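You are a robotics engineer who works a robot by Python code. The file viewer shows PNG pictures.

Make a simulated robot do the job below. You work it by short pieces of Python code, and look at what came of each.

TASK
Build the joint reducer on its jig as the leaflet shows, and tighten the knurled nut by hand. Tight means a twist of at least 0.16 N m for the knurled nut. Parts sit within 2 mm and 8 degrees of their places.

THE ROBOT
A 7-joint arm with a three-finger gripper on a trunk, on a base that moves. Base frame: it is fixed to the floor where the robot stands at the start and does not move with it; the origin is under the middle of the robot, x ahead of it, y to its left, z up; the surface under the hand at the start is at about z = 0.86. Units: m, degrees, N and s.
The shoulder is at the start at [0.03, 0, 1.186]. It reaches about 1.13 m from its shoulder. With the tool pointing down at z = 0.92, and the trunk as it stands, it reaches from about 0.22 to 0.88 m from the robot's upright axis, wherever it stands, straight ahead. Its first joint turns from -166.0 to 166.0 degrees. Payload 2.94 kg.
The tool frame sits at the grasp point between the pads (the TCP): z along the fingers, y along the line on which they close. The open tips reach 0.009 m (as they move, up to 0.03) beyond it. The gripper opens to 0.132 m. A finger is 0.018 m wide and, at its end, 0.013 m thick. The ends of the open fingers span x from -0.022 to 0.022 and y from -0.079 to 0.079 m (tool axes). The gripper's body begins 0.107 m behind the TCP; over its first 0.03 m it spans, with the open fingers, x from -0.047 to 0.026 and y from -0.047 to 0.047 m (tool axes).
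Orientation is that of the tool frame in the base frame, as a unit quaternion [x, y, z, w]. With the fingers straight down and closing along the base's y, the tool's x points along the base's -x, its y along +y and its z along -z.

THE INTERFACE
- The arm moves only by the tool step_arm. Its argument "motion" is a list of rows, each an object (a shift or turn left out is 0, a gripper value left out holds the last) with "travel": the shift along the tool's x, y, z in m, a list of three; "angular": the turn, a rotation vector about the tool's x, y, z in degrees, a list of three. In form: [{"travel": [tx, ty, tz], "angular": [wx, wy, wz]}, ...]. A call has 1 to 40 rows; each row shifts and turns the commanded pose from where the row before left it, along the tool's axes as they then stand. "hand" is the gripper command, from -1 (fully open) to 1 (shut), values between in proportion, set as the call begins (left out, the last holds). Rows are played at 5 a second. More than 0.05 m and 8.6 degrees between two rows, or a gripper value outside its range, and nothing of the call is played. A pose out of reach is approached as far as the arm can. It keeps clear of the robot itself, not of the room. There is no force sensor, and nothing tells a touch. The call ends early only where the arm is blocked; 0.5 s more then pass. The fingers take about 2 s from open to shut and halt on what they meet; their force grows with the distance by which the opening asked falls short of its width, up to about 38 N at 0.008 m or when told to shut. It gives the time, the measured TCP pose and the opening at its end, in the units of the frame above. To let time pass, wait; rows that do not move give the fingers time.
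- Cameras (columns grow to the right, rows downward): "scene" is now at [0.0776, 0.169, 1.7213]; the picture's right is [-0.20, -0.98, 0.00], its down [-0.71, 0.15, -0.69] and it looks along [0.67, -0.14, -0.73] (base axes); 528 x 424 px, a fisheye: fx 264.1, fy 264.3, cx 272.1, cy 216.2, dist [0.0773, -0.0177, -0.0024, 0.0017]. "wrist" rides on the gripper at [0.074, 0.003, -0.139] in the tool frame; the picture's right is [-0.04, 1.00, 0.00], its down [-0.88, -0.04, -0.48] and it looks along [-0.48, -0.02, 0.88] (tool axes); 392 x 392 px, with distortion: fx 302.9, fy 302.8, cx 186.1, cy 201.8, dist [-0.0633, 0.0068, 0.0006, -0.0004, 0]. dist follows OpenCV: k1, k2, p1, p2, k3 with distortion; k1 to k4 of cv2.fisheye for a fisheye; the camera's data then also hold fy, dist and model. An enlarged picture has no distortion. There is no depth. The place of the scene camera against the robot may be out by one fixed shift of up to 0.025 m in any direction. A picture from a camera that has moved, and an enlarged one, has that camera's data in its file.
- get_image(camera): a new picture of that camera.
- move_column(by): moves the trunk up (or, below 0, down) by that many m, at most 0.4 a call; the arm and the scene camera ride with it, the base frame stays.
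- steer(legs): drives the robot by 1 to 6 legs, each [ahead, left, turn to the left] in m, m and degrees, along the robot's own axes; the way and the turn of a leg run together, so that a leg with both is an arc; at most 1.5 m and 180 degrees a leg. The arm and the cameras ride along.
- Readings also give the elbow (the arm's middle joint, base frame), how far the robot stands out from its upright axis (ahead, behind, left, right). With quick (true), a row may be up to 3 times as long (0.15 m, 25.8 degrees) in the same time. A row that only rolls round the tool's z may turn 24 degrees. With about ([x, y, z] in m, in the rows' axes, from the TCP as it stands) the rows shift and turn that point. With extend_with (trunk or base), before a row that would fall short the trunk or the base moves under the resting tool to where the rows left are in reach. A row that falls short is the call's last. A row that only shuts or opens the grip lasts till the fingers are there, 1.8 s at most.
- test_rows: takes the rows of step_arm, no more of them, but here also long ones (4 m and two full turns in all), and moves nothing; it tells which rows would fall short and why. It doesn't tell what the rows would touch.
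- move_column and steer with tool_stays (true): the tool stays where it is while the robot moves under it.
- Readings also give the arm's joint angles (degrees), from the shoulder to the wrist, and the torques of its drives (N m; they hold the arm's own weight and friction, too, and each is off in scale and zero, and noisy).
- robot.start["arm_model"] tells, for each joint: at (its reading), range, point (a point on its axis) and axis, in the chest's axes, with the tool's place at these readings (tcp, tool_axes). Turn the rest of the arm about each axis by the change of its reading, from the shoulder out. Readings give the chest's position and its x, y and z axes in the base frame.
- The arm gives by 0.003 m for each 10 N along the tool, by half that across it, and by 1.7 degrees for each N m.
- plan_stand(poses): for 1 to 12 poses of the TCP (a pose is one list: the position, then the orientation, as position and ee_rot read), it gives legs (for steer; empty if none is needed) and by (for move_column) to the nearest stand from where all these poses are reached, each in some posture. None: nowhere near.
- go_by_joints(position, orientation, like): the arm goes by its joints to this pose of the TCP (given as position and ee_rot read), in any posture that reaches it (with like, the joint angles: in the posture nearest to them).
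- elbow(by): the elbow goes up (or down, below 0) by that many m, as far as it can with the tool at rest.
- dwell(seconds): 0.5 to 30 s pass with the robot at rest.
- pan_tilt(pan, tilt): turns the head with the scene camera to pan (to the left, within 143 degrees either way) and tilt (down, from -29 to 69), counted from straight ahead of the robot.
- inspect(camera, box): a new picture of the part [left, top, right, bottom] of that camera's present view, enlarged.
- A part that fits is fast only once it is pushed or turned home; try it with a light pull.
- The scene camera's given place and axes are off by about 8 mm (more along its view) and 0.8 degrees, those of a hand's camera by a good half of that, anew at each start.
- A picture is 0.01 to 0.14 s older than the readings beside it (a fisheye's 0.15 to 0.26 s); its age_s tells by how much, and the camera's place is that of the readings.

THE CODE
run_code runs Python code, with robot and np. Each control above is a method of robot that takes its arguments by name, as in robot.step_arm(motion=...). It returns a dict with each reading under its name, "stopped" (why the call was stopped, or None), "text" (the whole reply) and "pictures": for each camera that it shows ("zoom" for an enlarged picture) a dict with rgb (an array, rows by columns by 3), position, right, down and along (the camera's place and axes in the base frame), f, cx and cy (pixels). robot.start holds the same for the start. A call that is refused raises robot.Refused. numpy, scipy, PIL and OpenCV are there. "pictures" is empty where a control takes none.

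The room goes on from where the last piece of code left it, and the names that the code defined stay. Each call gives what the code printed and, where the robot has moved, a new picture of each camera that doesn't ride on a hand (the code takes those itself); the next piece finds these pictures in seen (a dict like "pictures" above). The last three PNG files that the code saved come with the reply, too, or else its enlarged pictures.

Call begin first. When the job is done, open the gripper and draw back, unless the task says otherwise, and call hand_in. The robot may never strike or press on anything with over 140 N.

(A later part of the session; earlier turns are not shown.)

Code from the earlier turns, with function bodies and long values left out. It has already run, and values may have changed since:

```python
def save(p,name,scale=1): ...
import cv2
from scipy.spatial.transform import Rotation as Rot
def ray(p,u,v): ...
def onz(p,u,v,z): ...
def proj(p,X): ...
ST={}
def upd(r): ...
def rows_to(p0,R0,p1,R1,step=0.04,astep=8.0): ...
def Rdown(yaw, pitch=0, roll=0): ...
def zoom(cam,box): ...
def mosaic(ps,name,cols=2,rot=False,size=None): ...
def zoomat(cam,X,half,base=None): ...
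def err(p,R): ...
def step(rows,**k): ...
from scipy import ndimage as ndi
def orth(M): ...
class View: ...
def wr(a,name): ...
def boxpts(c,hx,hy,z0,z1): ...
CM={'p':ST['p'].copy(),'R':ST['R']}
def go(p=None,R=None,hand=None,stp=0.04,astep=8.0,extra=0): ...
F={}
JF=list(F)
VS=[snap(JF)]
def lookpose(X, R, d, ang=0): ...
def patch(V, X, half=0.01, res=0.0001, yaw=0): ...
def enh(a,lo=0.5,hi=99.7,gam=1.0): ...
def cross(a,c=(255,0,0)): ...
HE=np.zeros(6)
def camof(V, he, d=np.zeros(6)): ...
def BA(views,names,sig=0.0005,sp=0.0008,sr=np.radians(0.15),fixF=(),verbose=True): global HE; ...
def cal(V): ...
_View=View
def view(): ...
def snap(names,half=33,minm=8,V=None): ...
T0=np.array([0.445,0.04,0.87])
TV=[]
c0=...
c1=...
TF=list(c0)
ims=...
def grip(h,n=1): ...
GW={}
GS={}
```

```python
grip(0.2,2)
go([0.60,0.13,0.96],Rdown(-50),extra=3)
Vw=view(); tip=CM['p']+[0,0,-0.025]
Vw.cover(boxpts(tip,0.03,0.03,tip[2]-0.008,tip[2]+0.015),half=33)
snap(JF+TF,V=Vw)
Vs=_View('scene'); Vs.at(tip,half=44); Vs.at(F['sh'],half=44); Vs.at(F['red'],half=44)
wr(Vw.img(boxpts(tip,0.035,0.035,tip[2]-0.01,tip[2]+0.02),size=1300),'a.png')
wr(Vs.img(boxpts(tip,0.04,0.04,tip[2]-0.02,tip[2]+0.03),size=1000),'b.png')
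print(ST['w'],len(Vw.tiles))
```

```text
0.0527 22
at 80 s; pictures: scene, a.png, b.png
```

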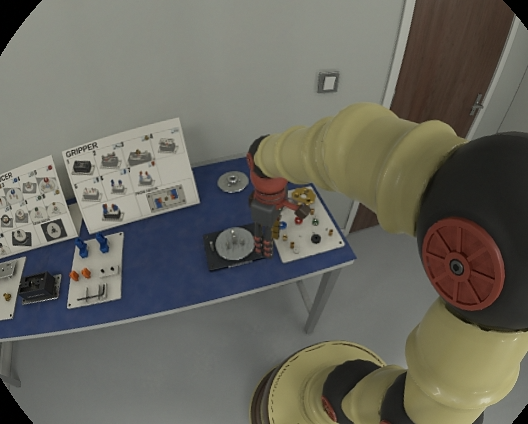

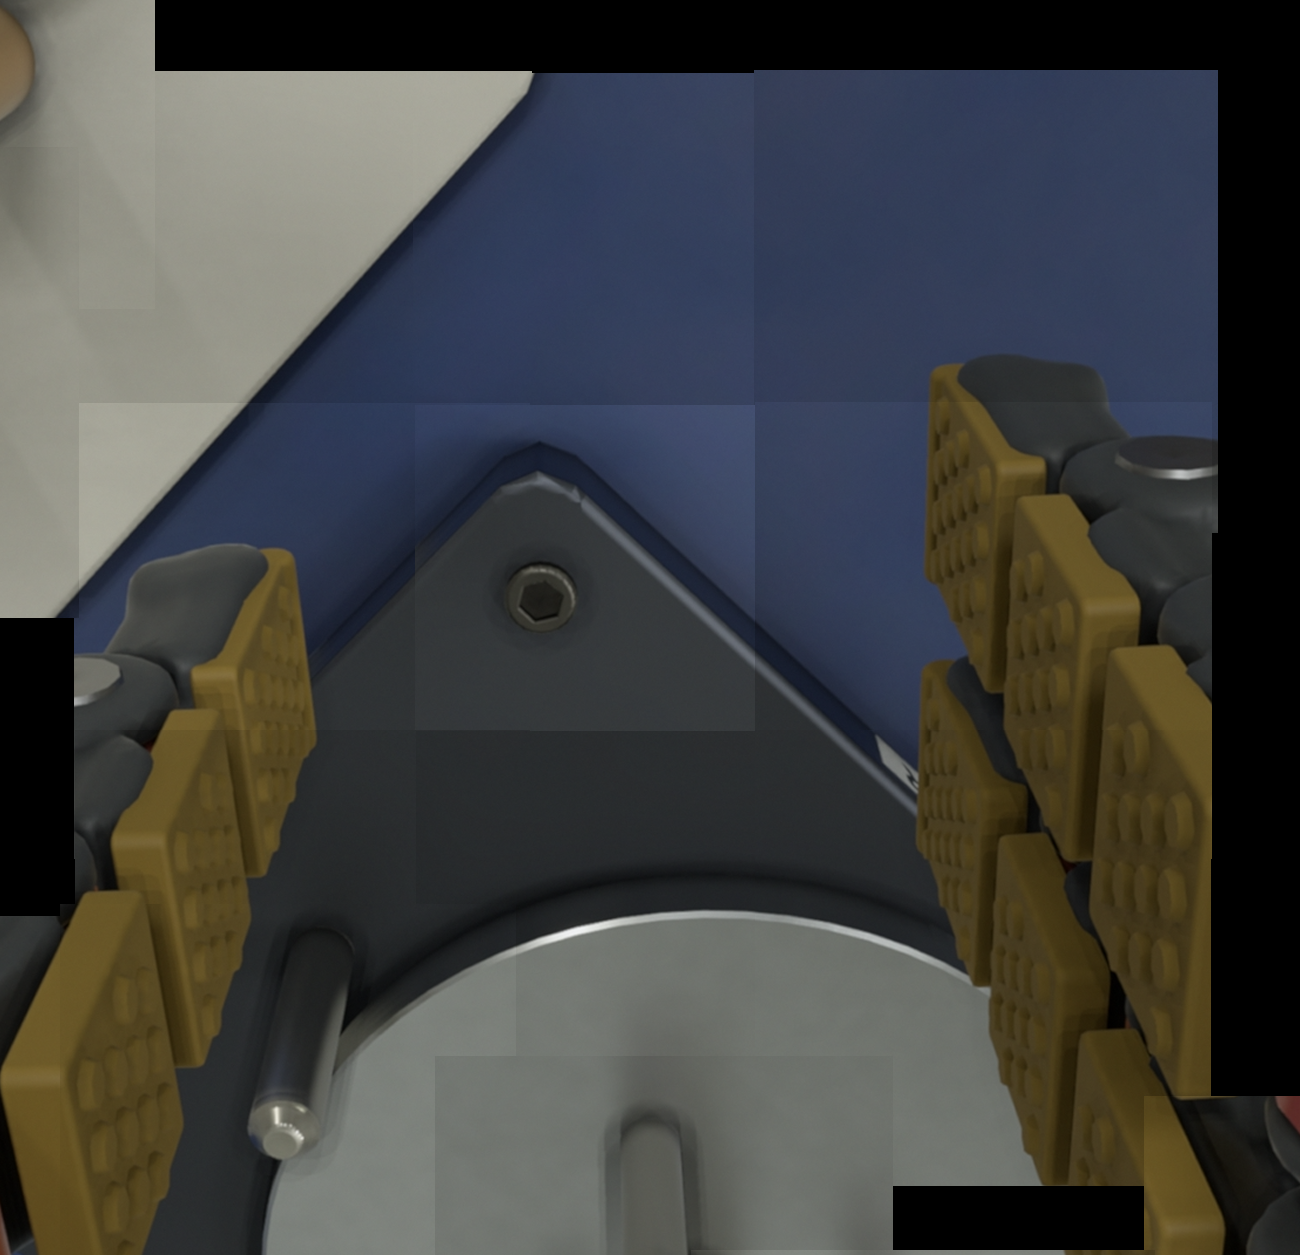

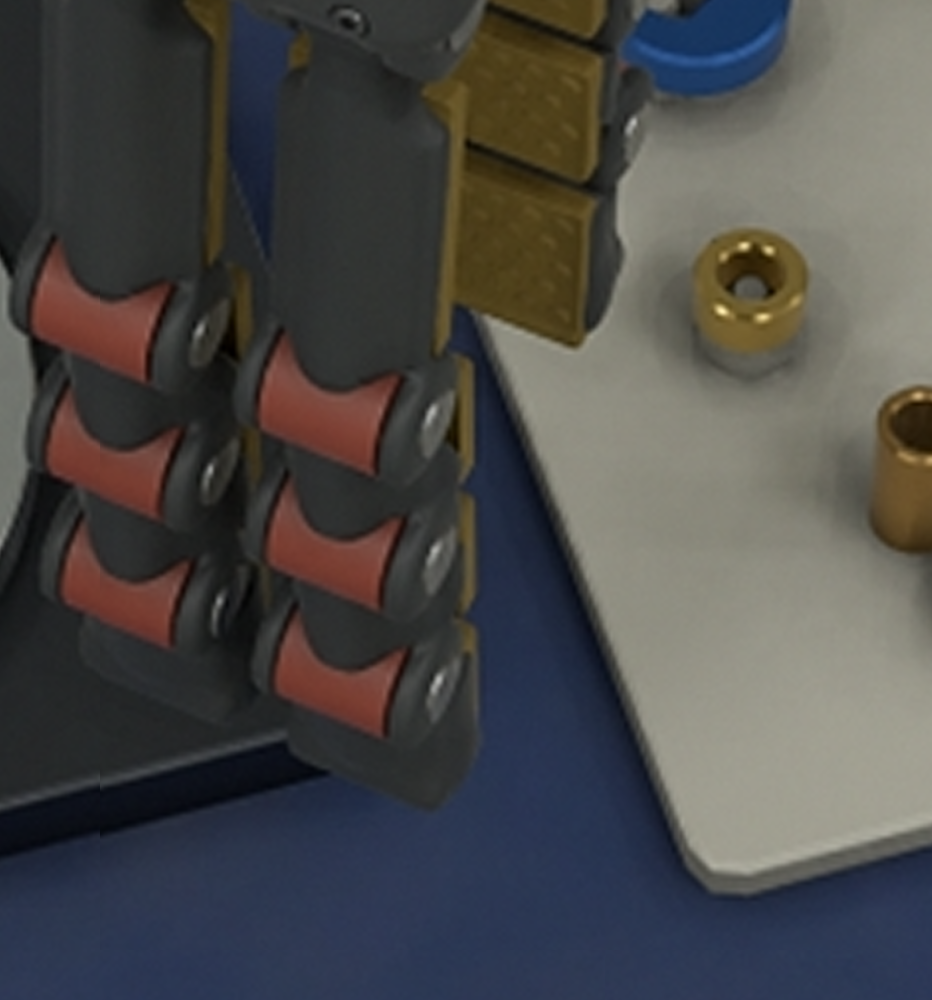

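```python
ALL=VS+TV+list(GW.values())+[Vw]
Ms=Rot.from_matrix([V.tR.inv().as_matrix()@V.R0 for V in ALL]); MR0=Ms.mean().as_matrix(); 
Mt=np.array([V.tR.inv().apply(V.C0-V.tp) for V in ALL]); print((Mt*1000).round(1), MR0.round(4), np.degrees((Ms*Ms.mean().inv()).as_rotvec()).std(0))
MT0=Mt.mean(0); print(MT0)
def mount():
    return MT0+MR0@HE[:3], MR0@Rot.from_rotvec(HE[3:]).as_matrix()
def toolof(V):
    t,R=mount(); Rt=V.R@R.T; return V.C-Rt@t, Rot.from_matrix(Rt)
def ntool(X):
    t,R=mount(); c=(np.atleast_2d(X)-t)@R; return c[:,:2]/c[:,2:]
def tool_on(xy,axis,val):
    t,R=mount(); d=R@np.array([xy[0],xy[1],1.]); return t+d*(val-t[axis])/d[axis]
pts=[((294,553),.009,-1),((317,745),-.009,-1),((932,370),.022,1),((925,578),.004,1),((923,666),-.004,1),((917,842),-.022,1)]
for z in (0.026,0.028,0.030,0.032):
    print(z,[(tool_on(Vw.px(*uv),2,z)[:2]*1000).round(1) for uv,_,_ in pts])
print(toolof(Vw)[0],Vw.cp,Vw.tp)
```

```text
[[  74.8    2.7 -137.8]
 [  73.9    3.5 -138.1]
 [  73.7    2.1 -138.5]
 [  73.     3.6 -139. ]
 [  73.5    1.4 -138.7]
 [  73.4    1.7 -137.9]
 [  73.9    2.5 -139. ]
 [  73.1    2.3 -139.7]
 [  73.1    2.6 -139.6]
 [  74.1    2.8 -139.7]
 [  74.     2.6 -139.8]
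 [  73.1    2.4 -138.7]
 [  73.9    1.6 -140.2]] [[-0.0428 -0.879  -0.475 ]
 [ 0.9991 -0.0377 -0.0203]
 [-0.0001 -0.4754  0.8798]] [0.07399847 0.07588315 0.09433746]
[ 0.07364923  0.00245581 -0.13898677]
0.026 [array([  8.7, -26.8]), array([ -9. , -26.8]), array([21.6, 25.9]), array([ 4. , 25.8]), array([-4.1, 25.8]), array([-21.2,  25.8])]
0.028 [array([  8. , -27.1]), array([ -9.9, -27.2]), array([21. , 26.2]), array([ 3.2, 26.1]), array([-5. , 26.1]), array([-22.3,  26.1])]
0.03 [array([  7.3, -27.4]), array([-10.9, -27.5]), array([20.5, 26.5]), array([ 2.4, 26.4]), array([-5.8, 26.4]), array([-23.4,  26.4])]
0.032 [array([  6.5, -27.8]), array([-11.8, -27.8]), array([19.9, 26.8]), array([ 1.6, 26.7]), array([-6.7, 26.7]), array([-24.5,  26.7])]
[0.59933523 0.12902489 0.95886262] [0.6  0.13 0.96] [0.6    0.1292 0.9577]
at 80 s; pictures: none, as the robot has not moved
```

```python
JY=np.degrees(np.arctan2(*((F['s2']-F['s1']+F['s4']-F['s3'])[[1,0]]))); print('jig yaw',JY, np.degrees(np.arctan2(*((F['d2']-F['d1'])[[1,0]]))))
def circ(r,sgn=1,a0=0,a1=360,c=(0,0),n=None):
    a=np.radians(np.linspace(a0,a1,n or 72,endpoint=False)); N=np.c_[np.cos(a),np.sin(a)]
    return np.c_[N*r+np.array(c),N*sgn]
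def hexa(af,yaw,sgn=1):
    o=[]
    for k in range(6):
        a=np.radians(yaw+30+60*k); N=np.array([np.cos(a),np.sin(a)]); T=np.array([-N[1],N[0]])
        for t in np.linspace(-0.25,0.25,10): o.append(np.r_[N*af/2+T*t*af,N*sgn])
    return np.array(o)
def gray(a): return a.astype(np.float32).mean(2)
def match(V,X,sh,search=0.003,res=0.0001,chan=gray,absol=False,sm=1.2,sat=None):
    # sh rows: x,y,nx,ny ; the picture gets brighter along n. returns the point, score 0..1
    half=np.abs(sh[:,:2]).max()+search+6*res
    P=patch(V,X,half,res); I=chan(P); n=I.shape[0]//2
    gx=ndi.gaussian_filter(I,sm,order=(0,1)); gy=-ndi.gaussian_filter(I,sm,order=(1,0)); m=np.hypot(gx,gy)
    k=sat if sat else max(np.percentile(m,85),0.3); gx=gx/(m+k); gy=gy/(m+k)
    def sc(ox,oy):
        u=n+(sh[:,0][None]+ox[:,None])/res; v=n-(sh[:,1][None]+oy[:,None])/res
        s=ndi.map_coordinates(gx,[v,u],order=1)*sh[:,2]+ndi.map_coordinates(gy,[v,u],order=1)*sh[:,3]
        return (np.abs(s) if absol else s).mean(1)
    g=np.arange(-search,search+1e-9,res*1.0); ox,oy=[a.ravel() for a in np.meshgrid(g,g)]
    s=sc(ox,oy); i=s.argmax(); g=np.arange(-1,1.01,0.2)*res; ax,ay=[a.ravel() for a in np.meshgrid(g,g)]
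    s=sc(ox[i]+ax,oy[i]+ay); j=s.argmax()
    return np.array(X)+[ox[i]+ax[j],oy[i]+ay[j],0],s[j]
def draw(V,X,shs,half=0.006,res=0.000075,yaw=0,e=True,col=(255,0,0)):
    a=patch(V,X,half,res); a=np.ascontiguousarray(enh(a) if e else a); n=a.shape[0]//2
    for sh in shs:
        for x,y in sh[::2,:2]: cv2.circle(a,(int(round(n+x/res)),int(round(n-y/res))),0,col,-1)
    return cross(a,col)
SH={}
for n in ['s1','s2','s3','s4']: SH[n]=dict(sh=hexa(0.0049,JY))
for n in ['d1','d2']: SH[n]=dict(sh=circ(0.0016),absol=True)
for n in ['p1','p2','p3']: SH[n]=dict(sh=circ(0.0022))
SH['sh']=dict(sh=circ(0.0029),absol=True)
ims=[]
for V in VS:
    o=[]
    for n in JF:
        X,s=match(V,F[n],search=0.002,**SH[n]); o.append('%s %.2f,%.2f %.2f'%(n,*((X-F[n])[:2]*1000),s)); ims.append(draw(V,X,[SH[n]['sh']]))
    print(' | '.join(o))
mosaic(ims,'a.png',10)
```

```text
jig yaw -6.373188761862455 -6.446556399991397
s1 -0.50,0.50 0.53 | s2 0.20,0.46 0.57 | s3 -0.44,0.10 0.46 | s4 0.14,-0.12 0.48 | d1 -0.34,-0.06 0.40 | d2 0.18,0.00 0.44 | p1 -0.02,-0.10 0.57 | p2 0.10,-0.06 0.53 | p3 -0.10,0.00 0.44 | sh -0.12,-0.12 0.46
s1 -0.30,0.04 0.46 | s2 0.20,-0.18 0.46 | s3 -0.36,-0.08 0.42 | s4 0.06,-0.50 0.45 | d1 -0.30,-0.30 0.37 | d2 0.58,-0.46 0.34 | p1 0.04,0.10 0.33 | p2 0.10,0.30 0.32 | p3 -0.68,-0.26 0.16 | sh -0.04,0.22 0.46
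s1 0.10,0.26 0.60 | s2 0.18,0.22 0.53 | s3 -0.02,-0.08 0.52 | s4 0.14,-0.02 0.41 | d1 0.12,-0.10 0.37 | d2 0.30,-0.26 0.44 | p1 0.00,-0.14 0.58 | p2 -0.06,0.00 0.48 | p3 0.30,0.00 0.46 | sh -0.04,0.02 0.48
s1 -0.50,0.62 0.53 | s2 0.06,0.46 0.59 | s3 -0.52,0.24 0.42 | s4 0.00,-0.24 0.51 | d1 -0.30,-0.10 0.36 | d2 0.10,-0.14 0.44 | p1 0.12,-0.10 0.53 | p2 0.30,-0.04 0.57 | p3 -0.20,-0.02 0.49 | sh -0.06,-0.12 0.43
at 80 s; pictures: a.png
```

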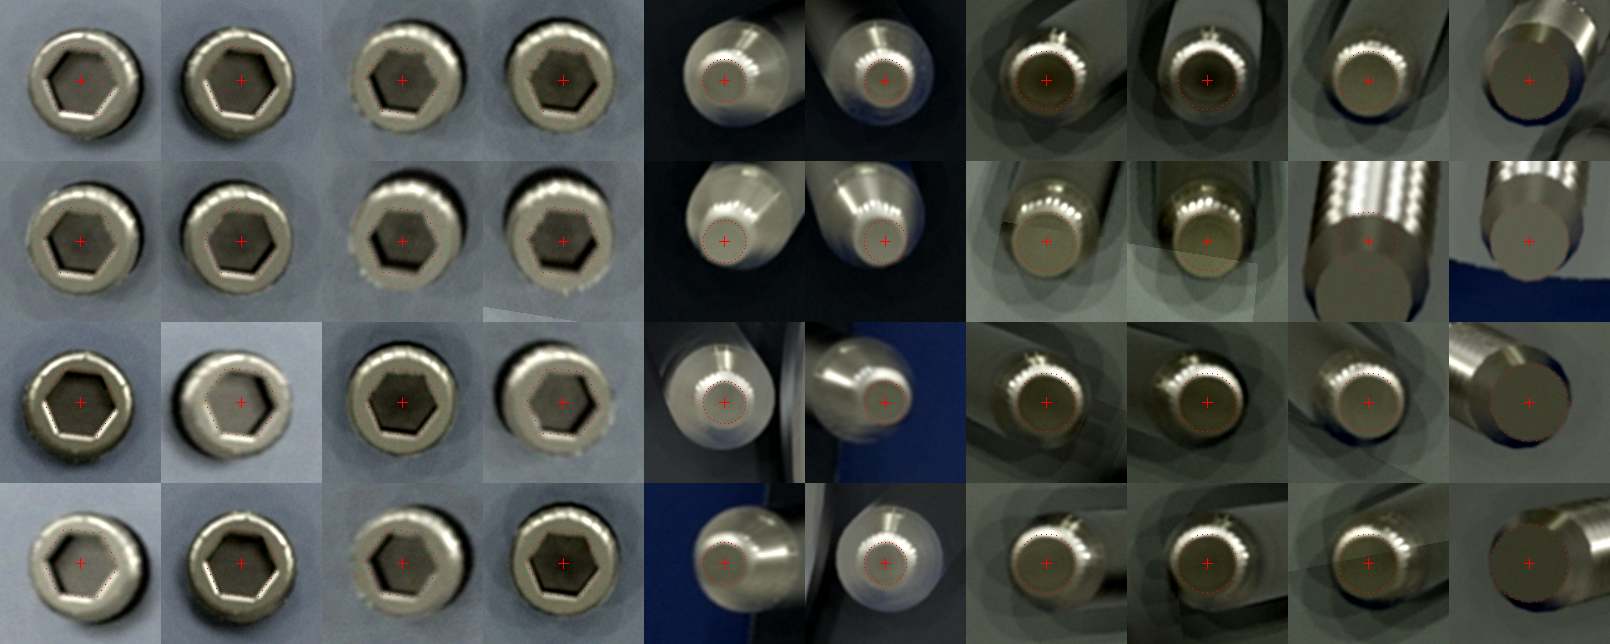

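```python
for af in (0.0042,0.0044,0.0045,0.0046,0.0048): print(af,np.mean([match(V,F[n],hexa(af,JY),0.001)[1] for V in VS for n in ['s1','s2','s3','s4']]).round(3),end=' ; ')
print()
for r_ in (0.0013,0.0014,0.0015,0.0016,0.0017,0.0019,0.002): print(r_,np.mean([match(V,F[n],circ(r_),0.001,absol=True)[1] for V in VS for n in ['d1','d2']]).round(3),end=' ; ')
print()
for r_ in (0.002,0.0021,0.0022,0.0023,0.0024,0.0025): print(r_,np.mean([match(V,F[n],circ(r_),0.001)[1] for V in VS for n in ['p1','p2']]).round(3),end=' ; ')
print()
for r_ in (0.0027,0.0028,0.0029,0.003,0.0031): print(r_,np.mean([match(V,F[n],circ(r_),0.001,absol=True)[1] for V in VS for n in ['sh']]).round(3),end=' ; ')
```

```text
0.0042 0.388 ; 0.0044 0.498 ; 0.0045 0.524 ; 0.0046 0.532 ; 0.0048 0.489 ; 
0.0013 0.305 ; 0.0014 0.32 ; 0.0015 0.346 ; 0.0016 0.364 ; 0.0017 0.4 ; 0.0019 0.404 ; 0.002 0.401 ; 
0.002 0.342 ; 0.0021 0.39 ; 0.0022 0.403 ; 0.0023 0.346 ; 0.0024 0.255 ; 0.0025 0.234 ; 
0.0027 0.29 ; 0.0028 0.372 ; 0.0029 0.441 ; 0.003 0.446 ; 0.0031 0.411 ;
at 80 s; pictures: none, as the robot has not moved
```

```python
for n in ['s1','s2','s3','s4']: SH[n]=dict(sh=hexa(0.00455,JY))
for n in ['d1','d2']: SH[n]=dict(sh=circ(0.0018),absol=True)
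for n in ['p1','p2','p3']: SH[n]=dict(sh=circ(0.00217))
SH['sh']=dict(sh=circ(0.00295),absol=True)
go([0.62,0.12,1.02],None); grip(-1,2)
J0=np.array([0.678,0.047,0.89])
for yaw,pit,rol,d,ang in [(-96,-25,0,0.27,0),(-96,22,0,0.30,12),(-96,0,25,0.29,8),(-96,0,-25,0.29,8),(-186,-25,0,0.27,0)]:
    R=Rdown(yaw,pit,rol); p=lookpose(J0,R,d,ang); print(p.round(3))
    lowest=min((p+R.apply([a,b,0.009]))[2] for a in(-.022,.022) for b in(-.079,.079)); print('lowest',lowest)
    if lowest<0.97: p[2]+=0.97-lowest
    go(p,R,extra=3); VS.append(snap(JF)); print(err(p,R),len(VS[-1].tiles),ST['r']['joint angles'])
go([0.68,0.07,1.03],Rdown(-96))
```

```text
[0.681 0.055 1.003]
lowest 0.9854051513129712
(array([-0.30160151,  1.02191194,  1.85952315]), array([ 0.14686004,  0.2064768 , -0.22218274])) 10 [-11.9, 13.9, 19.1, 82.9, 5.0, 88.2, 10.2]
[0.688 0.113 1.024]
lowest 1.0072402415929278
(array([-1.51579586,  1.89304031,  0.62624134]), array([ 0.04353427, -0.06459817, -0.37077204])) 7 [-21.3, -24.5, 27.4, 115.7, -11.7, 41.2, 28.3]
[0.739 0.069 1.009]
lowest 0.9678929312272493
(array([0.12272823, 0.32859134, 0.74361276]), array([ 0.10127905, -0.02772952, -0.29400858])) 10 [-32.8, 4.2, 22.9, 90.6, -21.5, 77.0, 40.1]
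[0.628 0.081 1.012]
lowest 0.9702595934929974
(array([1.34702788, 1.38720127, 0.20320625]), array([-0.03475636,  0.12107469, -0.1943748 ])) 10 [5.7, -7.5, 26.4, 101.5, 27.8, 65.0, -19.1]
[0.686 0.044 1.003]
lowest 0.9854051513129712
(array([-0.37808806,  0.90160151,  0.75952315]), array([ 0.20146743, -0.25178776, -0.07845553])) 10 [-2.1, -1.1, 21.7, 100.9, 28.9, 60.5, 77.0]
at 97 s; pictures: scene, 266_zoom.png, 267_zoom.png, 268_zoom.png
```

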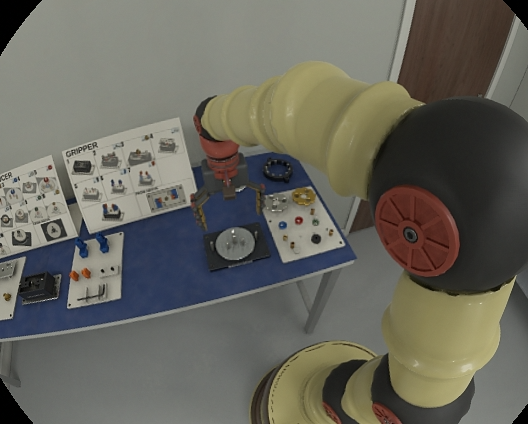

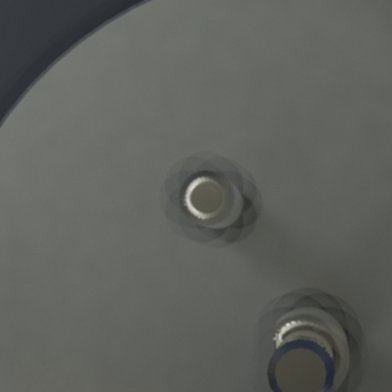

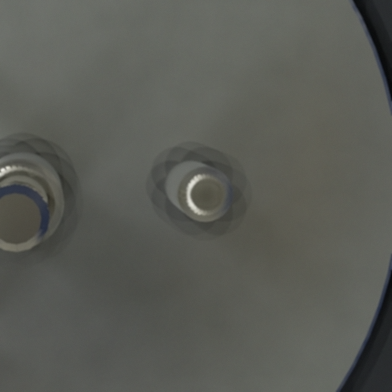

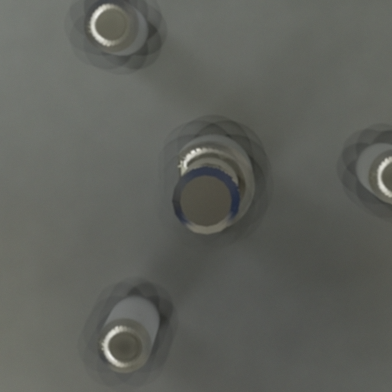

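```python
def covered(V,X,m=45):
    q=V.n(X)[0]
    for t in V.tiles:
        a=q*t['f']+[t['cx'],t['cy']]
        if a.min()>m and a.max()<t['rgb'].shape[0]-m: return True
    return False
def observe(V,names,search=0.003,thr=0.33):
    V.sc={}
    for n in names:
        V.obs.pop(n,None)
        if not covered(V,F[n]): continue
        X,s=match(V,F[n],search=search,**SH[n]); V.sc[n]=round(float(s),2)
        if s>thr: V.obs[n]=V.n(X)[0]
for V in VS[4:]: observe(V,JF[:4],0.006)
BA(VS+TV,JF+TF)
for it in range(2):
    for V in VS: observe(V,JF,0.001)
    BA(VS+TV,JF+TF,verbose=it==1)
for n in JF: print(n,(F[n]*1000).round(2))
mosaic([draw(V,F[n],[SH[n]['sh']]) for V in VS for n in JF],'a.png',10)
```

```text
0 rms(mrad) 0.59 [-0.01 -0.32  1.65] [-0.02 -0.13 -0.04]
1 rms(mrad) 0.35 [-0.3  -0.12  0.56] [-0.08 -0.11 -0.05]
2 rms(mrad) 0.42 [ 0.11 -0.33  0.4 ] [-0.05  0.14 -0.01]
3 rms(mrad) 0.42 [ 0.26  0.26 -0.25] [0.03 0.03 0.01]
4 rms(mrad) 0.05 [-0.13  0.6   0.51] [ 0.1   0.01 -0.02]
5 rms(mrad) 0.12 [ 0.53 -0.2  -0.74] [-0.03 -0.05  0.07]
6 rms(mrad) 0.07 [-0.04  0.26 -0.34] [0.06 0.01 0.03]
7 rms(mrad) 0.12 [-0.54 -0.27 -0.13] [-0.09  0.03 -0.04]
8 rms(mrad) 0.2 [ 0.14  0.15 -1.69] [0.08 0.02 0.  ]
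9 rms(mrad) 0.19 [0.59 0.41 0.1 ] [-0.04  0.01 -0.01]
10 rms(mrad) 0.19 [-0.59 -0.41 -0.1 ] [ 0.04 -0.02  0.05]
HE [-1.35  3.77  2.07] [-0.44  0.1   0.34] sd [0.58 0.75 2.66] [0.1  0.13 0.22]
HE [-1.66  3.02  3.14] [-0.55  0.19  0.26] sd [0.46 0.6  2.49] [0.08 0.1  0.15]
0 rms(mrad) 0.17 [ 0.62 -0.2   0.9 ] [-0.04 -0.03 -0.05]
1 rms(mrad) 0.16 [ 0.07 -0.45  0.35] [-0.07 -0.02 -0.02]
2 rms(mrad) 0.15 [-0.24 -0.48  0.25] [-0.04  0.06 -0.02]
3 rms(mrad) 0.26 [ 0.24  0.36 -1.06] [-0.01  0.05  0.06]
4 rms(mrad) 0.2 [-0.5   0.71  0.86] [ 0.08 -0.05 -0.04]
5 rms(mrad) 0.16 [ 0.49 -0.19 -0.42] [-0.01 -0.09  0.05]
6 rms(mrad) 0.17 [-0.02  0.33  0.03] [ 0.06  0.01 -0.  ]
7 rms(mrad) 0.15 [-0.59 -0.45  0.17] [-0.05  0.01 -0.01]
8 rms(mrad) 0.27 [-0.07  0.41 -1.33] [ 0.08 -0.01 -0.03]
9 rms(mrad) 0.2 [0.59 0.41 0.09] [-0.03  0.03  0.  ]
10 rms(mrad) 0.2 [-0.59 -0.41 -0.09] [ 0.02 -0.03  0.05]
HE [-1.62  3.02  3.16] [-0.55  0.18  0.27] sd [0.46 0.6  2.49] [0.08 0.1  0.15]
s1 [605.04 108.86 873.32]
s2 [763.47  91.27 873.13]
s3 [593.16   1.88 873.35]
s4 [751.62 -15.74 873.15]
d1 [611.91  53.6  911.15]
d2 [744.74  39.06 911.38]
p1 [657.83  61.52 910.51]
p2 [701.56  56.68 910.47]
p3 [675.48  21.3  910.53]
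sh [678.32  46.55 947.07]
at 97 s; pictures: a.png
```

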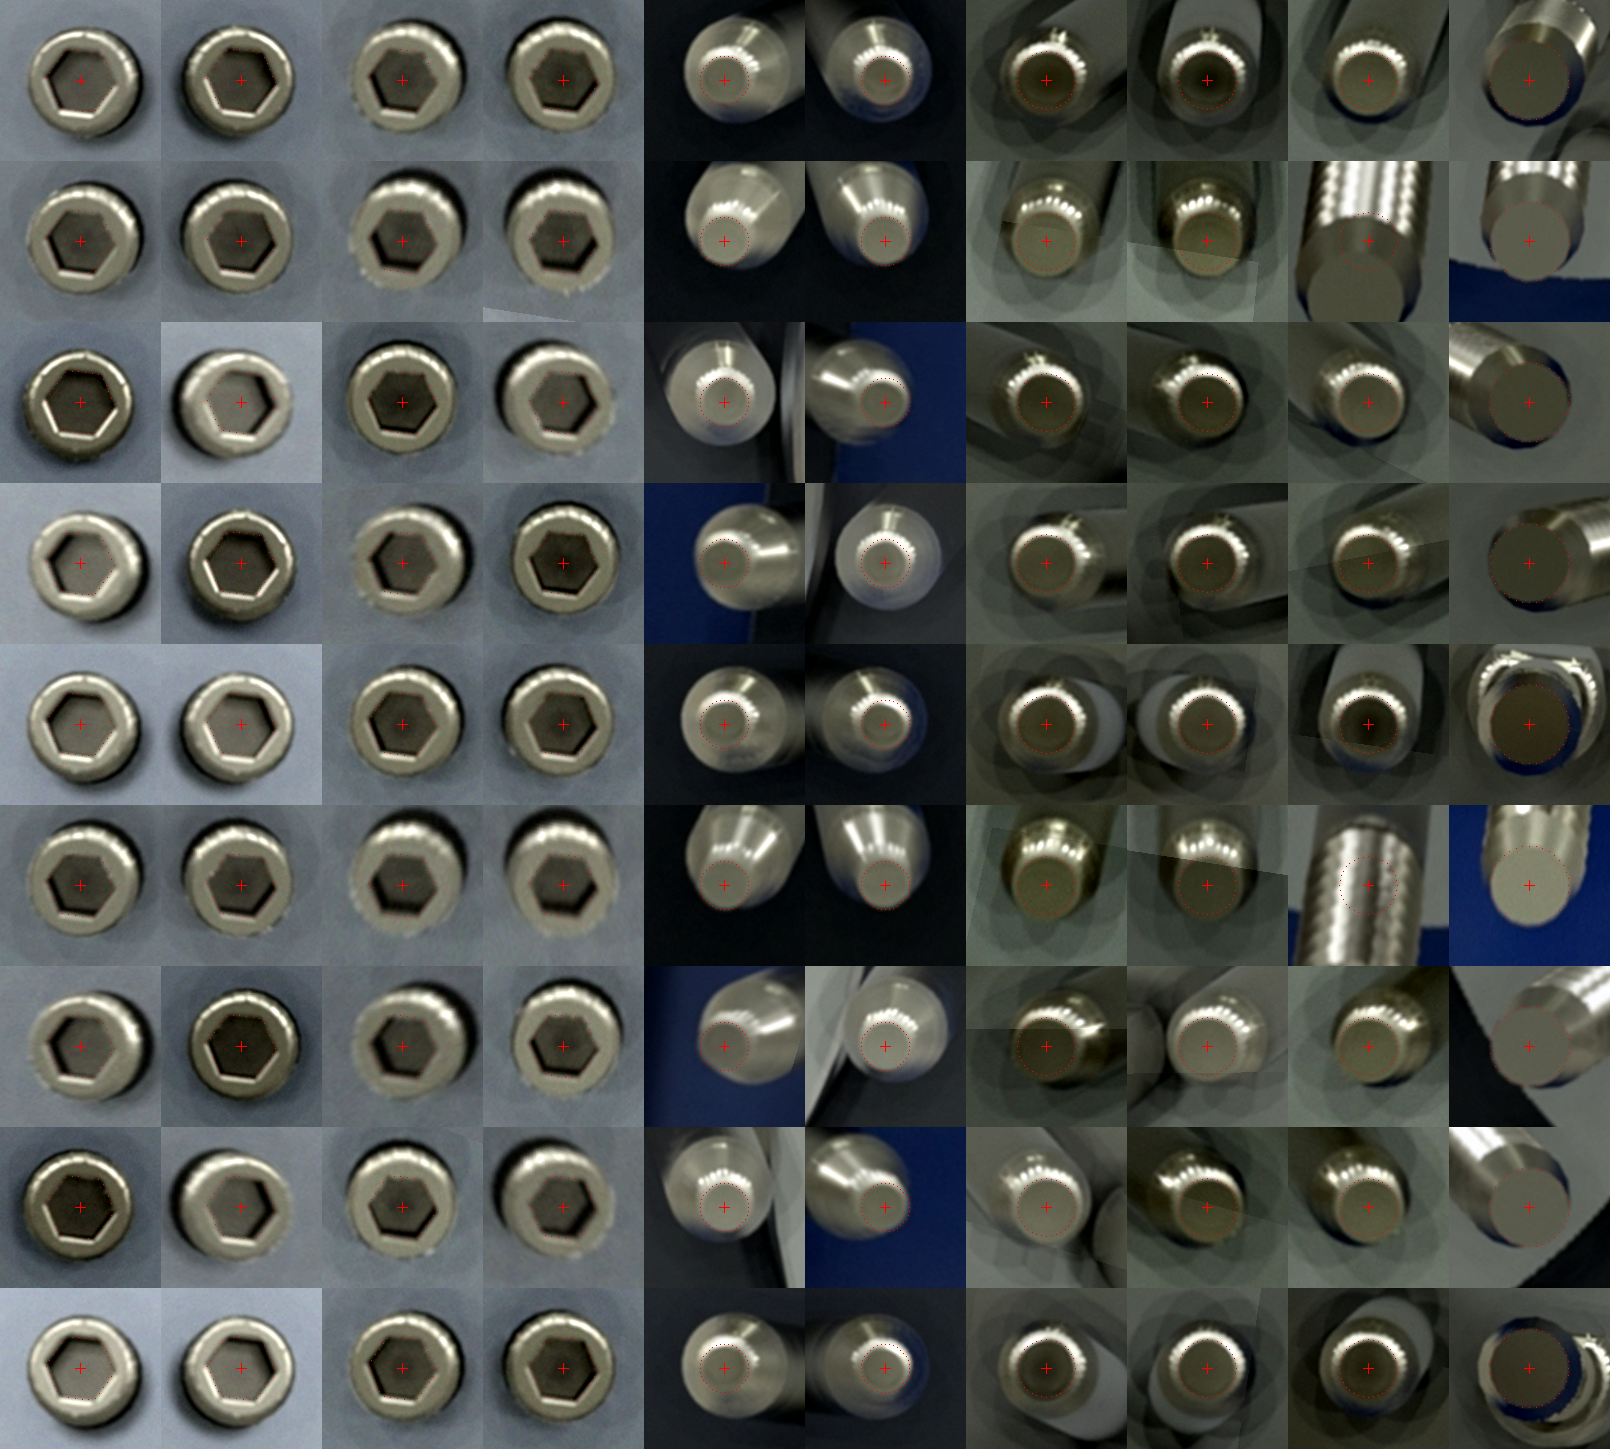

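```python
for p in ([0.68,0.12,1.18],[0.60,0.02,1.10],[0.76,0.14,1.10],[0.68,0.04,0.975]):
    go(p,Rdown(-96),extra=3); V=snap(JF); observe(V,JF[:4],0.004); VS.append(V); print(V.sc)
go([0.68,0.07,1.0])
BA(VS+TV,JF+TF,verbose=False)
for V in VS[-4:]: observe(V,JF,0.001)
BA(VS+TV,JF+TF,sig=0.0003)
for n in JF+TF: print(n,(F[n]*1000).round(2))
print(np.linalg.norm(F['s1']-F['s2']),np.linalg.norm(F['s1']-F['s3']),np.linalg.norm(F['d1']-F['d2']))
for V in VS: print(((toolof(V)[0]-V.cp)*1000).round(2),np.degrees((toolof(V)[1]*V.cR.inv()).as_rotvec()).round(2))
for z in (0.026,0.028,0.030):
    print(z,[(tool_on(Vw.px(*uv),2,z)[:2]*1000).round(1) for uv,_,_ in pts])
wr(Vs.img(size=1200),'a.png')
```

```text
{'s1': 0.65, 's2': 0.67, 's3': 0.66, 's4': 0.63}
{'s1': 0.73, 's2': 0.69, 's3': 0.71, 's4': 0.71}
{'s1': 0.69, 's2': 0.71, 's3': 0.67, 's4': 0.68}
{'s1': 0.74, 's2': 0.72, 's3': 0.76, 's4': 0.75}
HE [-1.58  3.15  1.66] [-0.56  0.17  0.31] sd [0.44 0.56 1.36] [0.08 0.09 0.14]
0 rms(mrad) 0.15 [ 0.67 -0.48  1.15] [-0.04 -0.03 -0.06]
1 rms(mrad) 0.16 [ 0.03 -0.28  0.34] [-0.07 -0.03 -0.03]
2 rms(mrad) 0.14 [-0.26 -0.57  0.4 ] [-0.02  0.05 -0.02]
3 rms(mrad) 0.29 [ 0.29  0.45 -0.99] [-0.02  0.07  0.05]
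4 rms(mrad) 0.18 [-0.69  0.82  0.99] [ 0.07 -0.08 -0.05]
5 rms(mrad) 0.16 [ 0.45 -0.13 -0.14] [-0.02 -0.09  0.05]
6 rms(mrad) 0.17 [0.06 0.25 0.24] [ 0.06  0.01 -0.02]
7 rms(mrad) 0.17 [-0.88 -0.43  0.3 ] [-0.06 -0.02 -0.  ]
8 rms(mrad) 0.26 [ 0.04  0.43 -1.25] [ 0.07 -0.01 -0.03]
9 rms(mrad) 0.17 [0.29 0.25 0.77] [ 0.02 -0.01  0.02]
10 rms(mrad) 0.21 [ 0.34 -0.56 -0.59] [-0.03 -0.05 -0.04]
11 rms(mrad) 0.11 [-0.41 -0.25 -0.95] [ 0.03  0.03 -0.03]
12 rms(mrad) 0.13 [-0.03  0.55 -0.39] [-0.03  0.06  0.09]
13 rms(mrad) 0.18 [0.86 0.57 0.02] [-0.05  0.1   0.01]
14 rms(mrad) 0.18 [-0.86 -0.57 -0.02] [ 0.05 -0.1   0.05]
HE [-1.5   3.09  1.81] [-0.56  0.16  0.28] sd [0.42 0.54 1.27] [0.07 0.08 0.13]
s1 [604.65 109.18 873.24]
s2 [763.94  91.45 873.05]
s3 [592.68   1.65 873.32]
s4 [751.99 -16.12 873.13]
d1 [611.55  53.63 911.27]
d2 [745.08  38.99 911.56]
p1 [657.71  61.59 910.59]
p2 [701.7   56.7  910.54]
p3 [675.46  21.13 910.65]
sh [678.32  46.51 947.36]
b1 [391.55 127.06 884.42]
nut [444.64 126.18 875.15]
b2 [523.89 120.01 884.54]
spc [531.49  85.69 878.06]
g1 [391.46 105.08 868.54]
g2 [436.81 100.28 868.  ]
g3 [482.04  95.29 868.11]
brg [412.39  66.71 870.16]
g4 [401.92  49.56 873.99]
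b3 [402.96  26.92 884.39]
red [461.73  41.73 877.91]
gr [463.95  42.36 874.92]
blue [517.99  39.17 878.08]
gb [521.85  35.9  873.84]
t1 [544.34   1.08 865.02]
gold [395.05 -48.47 874.32]
gray [495.27 -59.42 874.27]
gs [531.33  85.4  875.28]
0.16028299673590823 0.1081925546783242 0.13433384460719147
[-0.07 -0.02 -1.16] [-0.12  0.16 -0.17]
[ 0.2  -1.11 -2.89] [-0.17  0.16 -0.16]
[-0.66 -0.96 -1.28] [-0.22 -0.    0.22]
[-0.37 -1.95 -1.33] [-0.19 -0.06  0.18]
[ 0.48 -0.47 -2.75] [-0.09 -0.15  0.25]
[ 0.9  -0.32 -1.76] [0.01 0.05 0.36]
[ 0.86  0.32 -1.78] [-0.05  0.07  0.26]
[-0.59 -1.15 -1.62] [-0.   -0.11  0.14]
[-0.37 -1.74 -2.48] [-0.2   0.21  0.05]
[-0.87 -0.08 -3.76] [-0.08 -0.23  0.33]
[-1.29 -2.09 -3.07] [-0.04 -0.22  0.3 ]
[-0.84 -1.18 -2.41] [-0.04 -0.11  0.28]
[-0.72 -2.28 -4.01] [ 0.   -0.18  0.33]
0.026 [array([  9.4, -26.8]), array([ -8.4, -26.9]), array([22.3, 25.8]), array([ 4.6, 25.8]), array([-3.4, 25.8]), array([-20.6,  25.8])]
0.028 [array([  8.6, -27.1]), array([ -9.3, -27.2]), array([21.7, 26.1]), array([ 3.8, 26.1]), array([-4.3, 26.1]), array([-21.7,  26.1])]
0.03 [array([  7.9, -27.5]), array([-10.3, -27.5]), array([21.1, 26.4]), array([ 3. , 26.4]), array([-5.2, 26.4]), array([-22.8,  26.4])]
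at 105 s; pictures: scene, a.png
```

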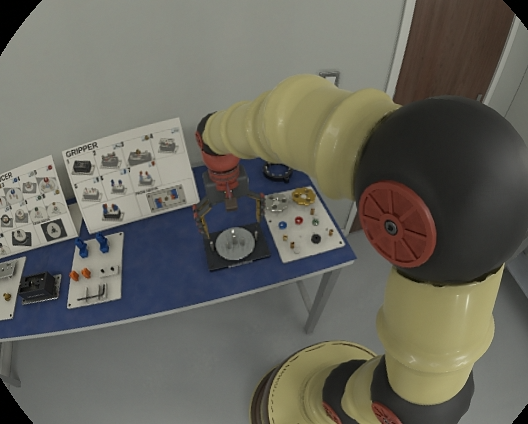

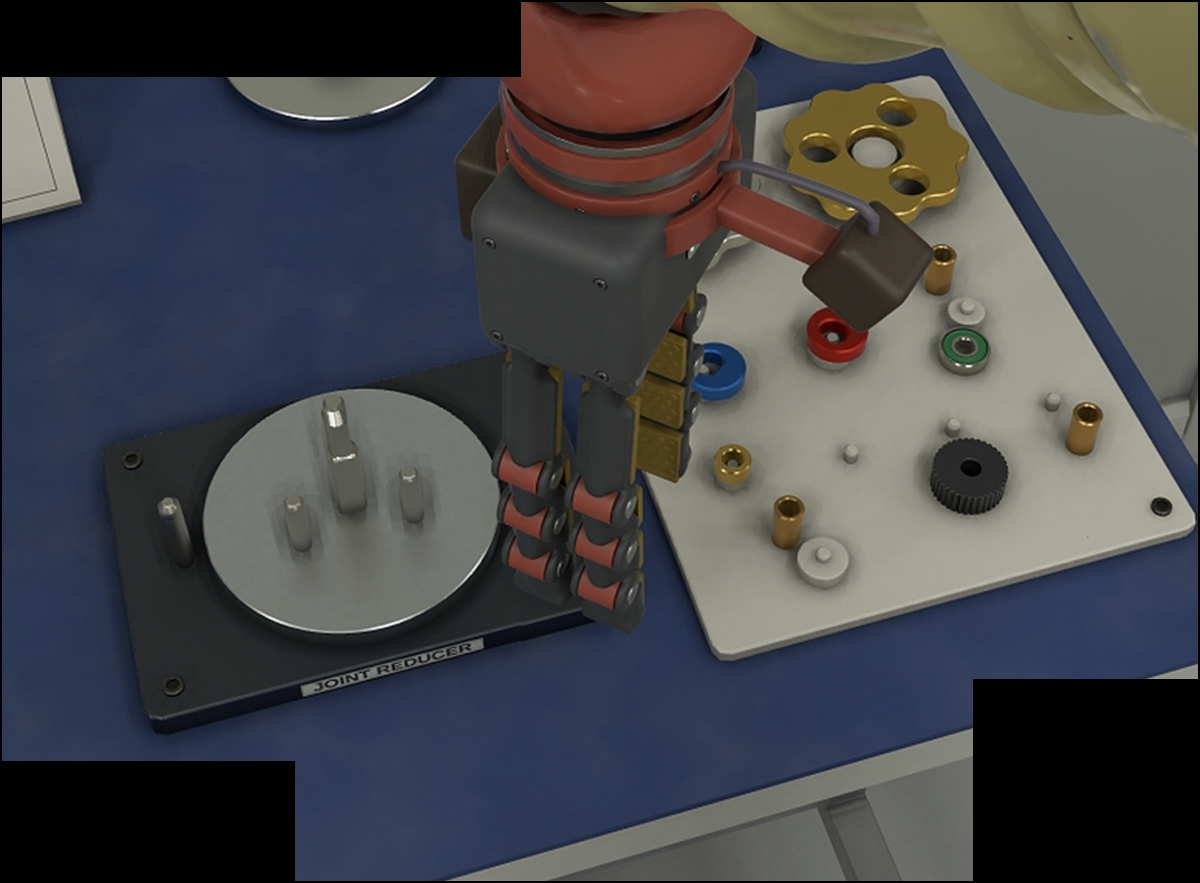

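```python
F['t2']=TV[1].onz(TV[1].px(314,815),F['t1'][2]); F['g5']=TV[1].onz(TV[1].px(226,286),F['g4'][2]); TV[1].obs['t2']=TV[1].px(314,815); TV[1].obs['g5']=TV[1].px(226,286)
TF+=['t2','g5']
NV=[]
for p,yaw in (([0.57,0.06,1.08],-96),([0.50,0.06,1.06],-6),([0.54,0.05,1.06],-186),([0.45,0.14,1.0],-96)):
    go(p,Rdown(yaw),extra=3); V=snap(JF[:4]+TF); NV.append(V); print(len(V.tiles))
green=lambda a:(a[...,1].astype(np.float32)-0.5*a[...,0]-0.5*a[...,2])
for V in NV: observe(V,JF[:4],0.003); print(V.sc)
names=['t1','t2','g1','g2','g3','g4','g5','b1','b2','b3','spc','brg','gr','gb']
mosaic([draw(V,F[n],[],0.008,0.000125) for V in TV+NV for n in names],'a.png',len(names))
```

```text
17
17
17
17
{'s1': 0.68, 's2': 0.63, 's3': 0.65, 's4': 0.24}
{'s1': 0.59, 's2': 0.56, 's3': 0.61, 's4': 0.51}
{'s1': 0.59, 's2': 0.36, 's3': 0.64}
{'s1': 0.58, 's2': 0.18, 's3': 0.65}
at 114 s; pictures: scene, a.png
```

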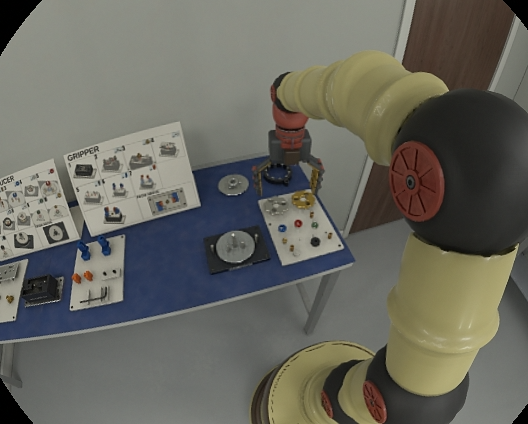

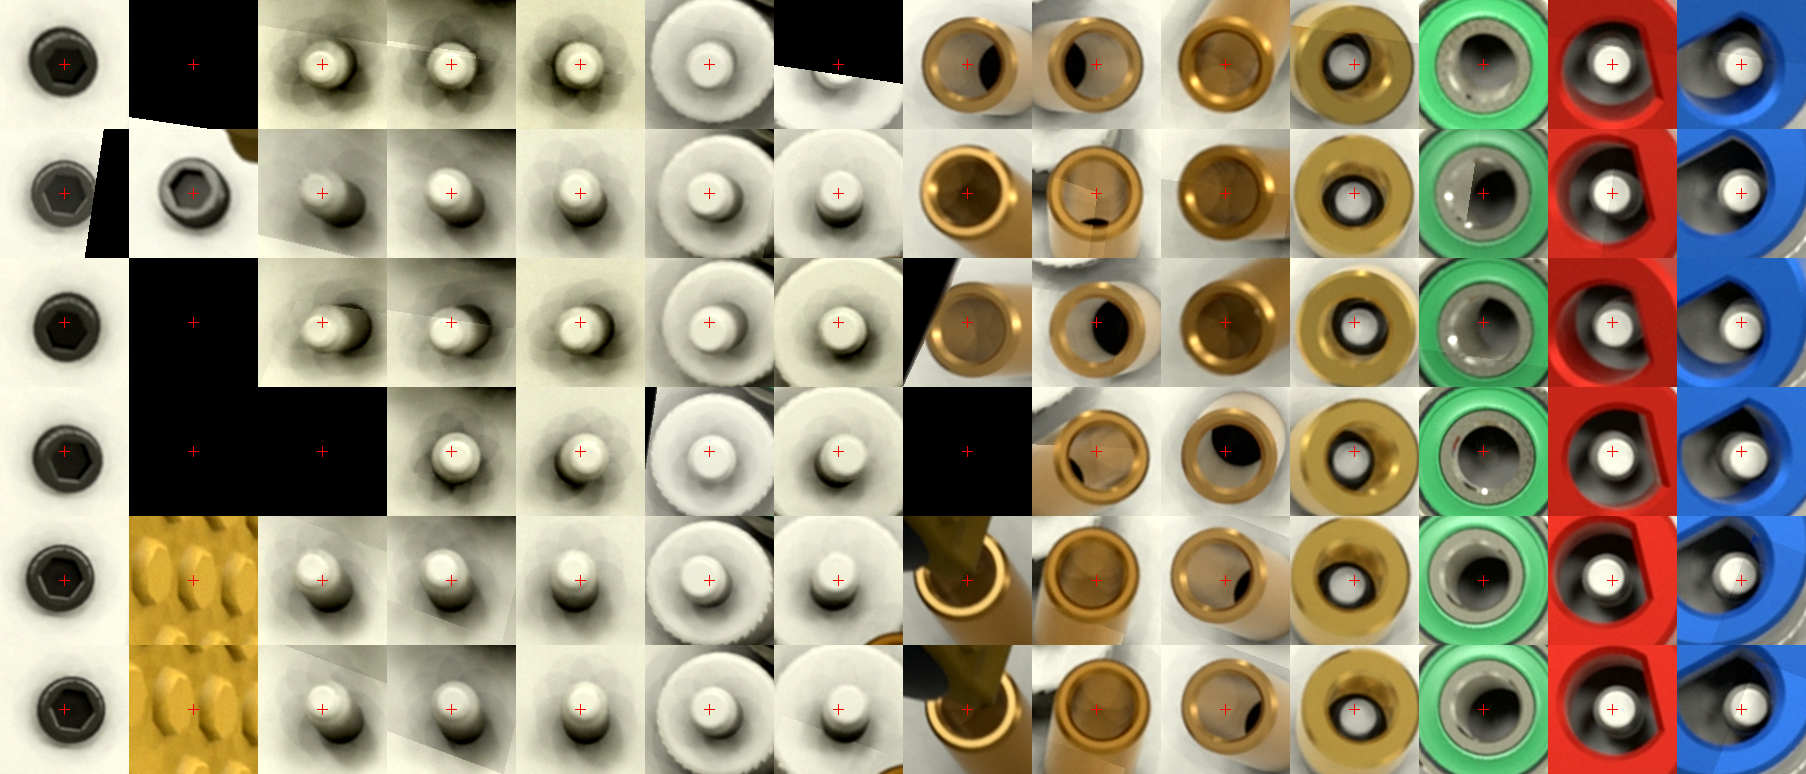

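```python
redc=lambda a:(a[...,0].astype(np.float32)-0.5*a[...,1]-0.5*a[...,2])
bluec=lambda a:(a[...,2].astype(np.float32)-0.5*a[...,1]-0.5*a[...,0])
for n in ['t1','t2']: SH[n]=dict(sh=hexa(0.00455,JY),sat=0.5)
for n in ['g1','g2','g3','g4','g5','gr','gb','gs']: SH[n]=dict(sh=circ(0.0021,-1),sm=2.0)
for n in ['b1','b2','b3']: SH[n]=dict(sh=np.r_[circ(0.0058),circ(0.0046)],absol=True)
SH['spc']=dict(sh=circ(0.0073),absol=True)
SH['brg']=dict(sh=np.r_[circ(0.00605,1),circ(0.00925,-1)],chan=green)
SH['red']=dict(sh=circ(0.0128),absol=True); SH['blue']=dict(sh=circ(0.0128),absol=True)
SH['nut']=dict(sh=np.r_[circ(0.0043)],absol=True)
SH['gold']=dict(sh=circ(0.0095,-1)); SH['gray']=dict(sh=circ(0.0095,-1))
names=['t1','t2','g2','g3','g4','g5','b1','b2','b3','spc','brg','gr','gb','nut','red','blue']
for V in TV+NV:
    observe(V,names,0.0016,0.36); print(V.sc)
for V in NV:
    for n in ['g1','gs','gold','gray']: V.obs.pop(n,None)
for V in NV[2:]: V.obs.pop('t2',None); V.obs.pop('b1',None)
BA(VS+TV+NV,JF+TF,sig=0.0003)
for n in JF+TF: print(n,(F[n]*1000).round(2))
mosaic([draw(V,F[n],[SH[n]['sh']],0.015,0.00025) for V in TV+NV for n in names],'a.png',len(names))
```

```text
{'t1': 0.88, 'g2': 0.46, 'g3': 0.47, 'g4': 0.34, 'b1': 0.51, 'b2': 0.5, 'b3': 0.52, 'spc': 0.52, 'brg': 0.72, 'gr': 0.64, 'gb': 0.6, 'nut': 0.67, 'red': 0.69, 'blue': 0.57}
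{'t2': 0.92, 'g2': 0.48, 'g3': 0.45, 'g4': 0.32, 'g5': 0.4, 'b1': 0.57, 'b2': 0.52, 'b3': 0.5, 'spc': 0.53, 'brg': 0.68, 'gr': 0.6, 'gb': 0.56, 'nut': 0.72, 'red': 0.74, 'blue': 0.57}
{'t1': 0.89, 'g2': 0.47, 'g3': 0.43, 'g4': 0.34, 'g5': 0.39, 'b2': 0.39, 'b3': 0.47, 'spc': 0.56, 'brg': 0.73, 'gr': 0.63, 'gb': 0.61, 'nut': 0.72, 'red': 0.61, 'blue': 0.51}
{'t1': 0.9, 'g2': 0.48, 'g3': 0.46, 'g4': 0.34, 'g5': 0.4, 'b2': 0.49, 'b3': 0.47, 'spc': 0.49, 'brg': 0.81, 'gr': 0.62, 'gb': 0.59, 'nut': 0.64, 'red': 0.65, 'blue': 0.56}
{'t1': 0.91, 't2': 0.36, 'g2': 0.48, 'g3': 0.45, 'g4': 0.33, 'g5': 0.39, 'b1': 0.47, 'b2': 0.56, 'b3': 0.52, 'spc': 0.51, 'brg': 0.76, 'gr': 0.59, 'gb': 0.57, 'nut': 0.7, 'red': 0.61, 'blue': 0.54}
{'t1': 0.91, 't2': 0.3, 'g2': 0.5, 'g3': 0.47, 'g4': 0.36, 'g5': 0.4, 'b1': 0.45, 'b2': 0.56, 'b3': 0.51, 'spc': 0.52, 'brg': 0.76, 'gr': 0.59, 'gb': 0.57, 'nut': 0.7, 'red': 0.65, 'blue': 0.53}
0 rms(mrad) 0.16 [ 0.74 -0.47  1.3 ] [-0.05 -0.01 -0.08]
1 rms(mrad) 0.16 [ 0.18 -0.18  0.45] [-0.09 -0.01 -0.04]
2 rms(mrad) 0.14 [-0.51 -0.22  0.43] [-0.08  0.02 -0.04]
3 rms(mrad) 0.29 [ 0.22  0.11 -0.82] [0.03 0.05 0.03]
4 rms(mrad) 0.18 [-0.65  0.91  1.16] [ 0.07 -0.08 -0.05]
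5 rms(mrad) 0.16 [ 0.6  -0.08 -0.04] [-0.04 -0.07  0.01]
6 rms(mrad) 0.17 [0.13 0.25 0.33] [ 0.06  0.04 -0.04]
7 rms(mrad) 0.17 [-0.78 -0.3   0.45] [-0.08 -0.01 -0.02]
8 rms(mrad) 0.27 [-0.12  0.1  -1.07] [ 0.11 -0.05 -0.03]
9 rms(mrad) 0.17 [0.25 0.32 1.  ] [0.01 0.   0.  ]
10 rms(mrad) 0.21 [ 0.26 -0.49 -0.5 ] [-0.04 -0.03 -0.06]
11 rms(mrad) 0.11 [-0.29 -0.19 -0.7 ] [ 0.02  0.04 -0.05]
12 rms(mrad) 0.13 [ 0.07  0.59 -0.29] [-0.04  0.08  0.07]
13 rms(mrad) 0.31 [ 0.89 -0.02  0.26] [-0.04  0.08 -0.03]
14 rms(mrad) 0.24 [-0.86 -0.17  0.  ] [-0.07 -0.05  0.08]
15 rms(mrad) 0.57 [-0.87 -0.23  0.42] [ 0.06 -0.04 -0.02]
16 rms(mrad) 0.46 [-0.14  0.39 -0.43] [-0.02  0.01  0.06]
17 rms(mrad) 1.39 [ 1.32  0.11 -0.9 ] [-0.07  0.09  0.12]
18 rms(mrad) 0.3 [-0.29 -0.32 -0.94] [0.05 0.06 0.07]
HE [-1.82  3.28  1.58] [-0.55  0.2   0.33] sd [0.32 0.5  1.02] [0.05 0.06 0.1 ]
s1 [604.55 109.26 873.39]
s2 [763.97  91.39 873.32]
s3 [592.53   1.7  873.56]
s4 [751.91 -16.22 873.45]
d1 [611.4   53.67 911.48]
d2 [745.01  38.91 911.86]
p1 [657.59  61.59 910.83]
p2 [701.61  56.67 910.81]
p3 [675.33  21.09 910.91]
sh [678.18  46.49 947.63]
b1 [392.27 126.42 886.87]
nut [444.83 125.58 877.03]
b2 [523.63 119.28 886.95]
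spc [531.27  85.05 880.09]
g1 [391.75 104.65 869.72]
g2 [437.15  99.85 872.41]
g3 [482.06  95.27 871.48]
brg [412.69  66.3  871.9 ]
g4 [403.2   34.12 921.01]
b3 [403.31  26.82 886.6 ]
red [461.49  41.5  879.21]
gr [463.93  42.14 876.25]
blue [517.49  39.01 879.64]
gb [521.71  35.75 876.48]
t1 [544.08   1.04 867.49]
gold [395.17 -48.41 875.6 ]
gray [495.13 -59.3  875.77]
gs [531.09  84.92 877.08]
t2 [367.02 178.04 844.06]
g5 [516.93 137.28 876.54]
at 114 s; pictures: a.png
```

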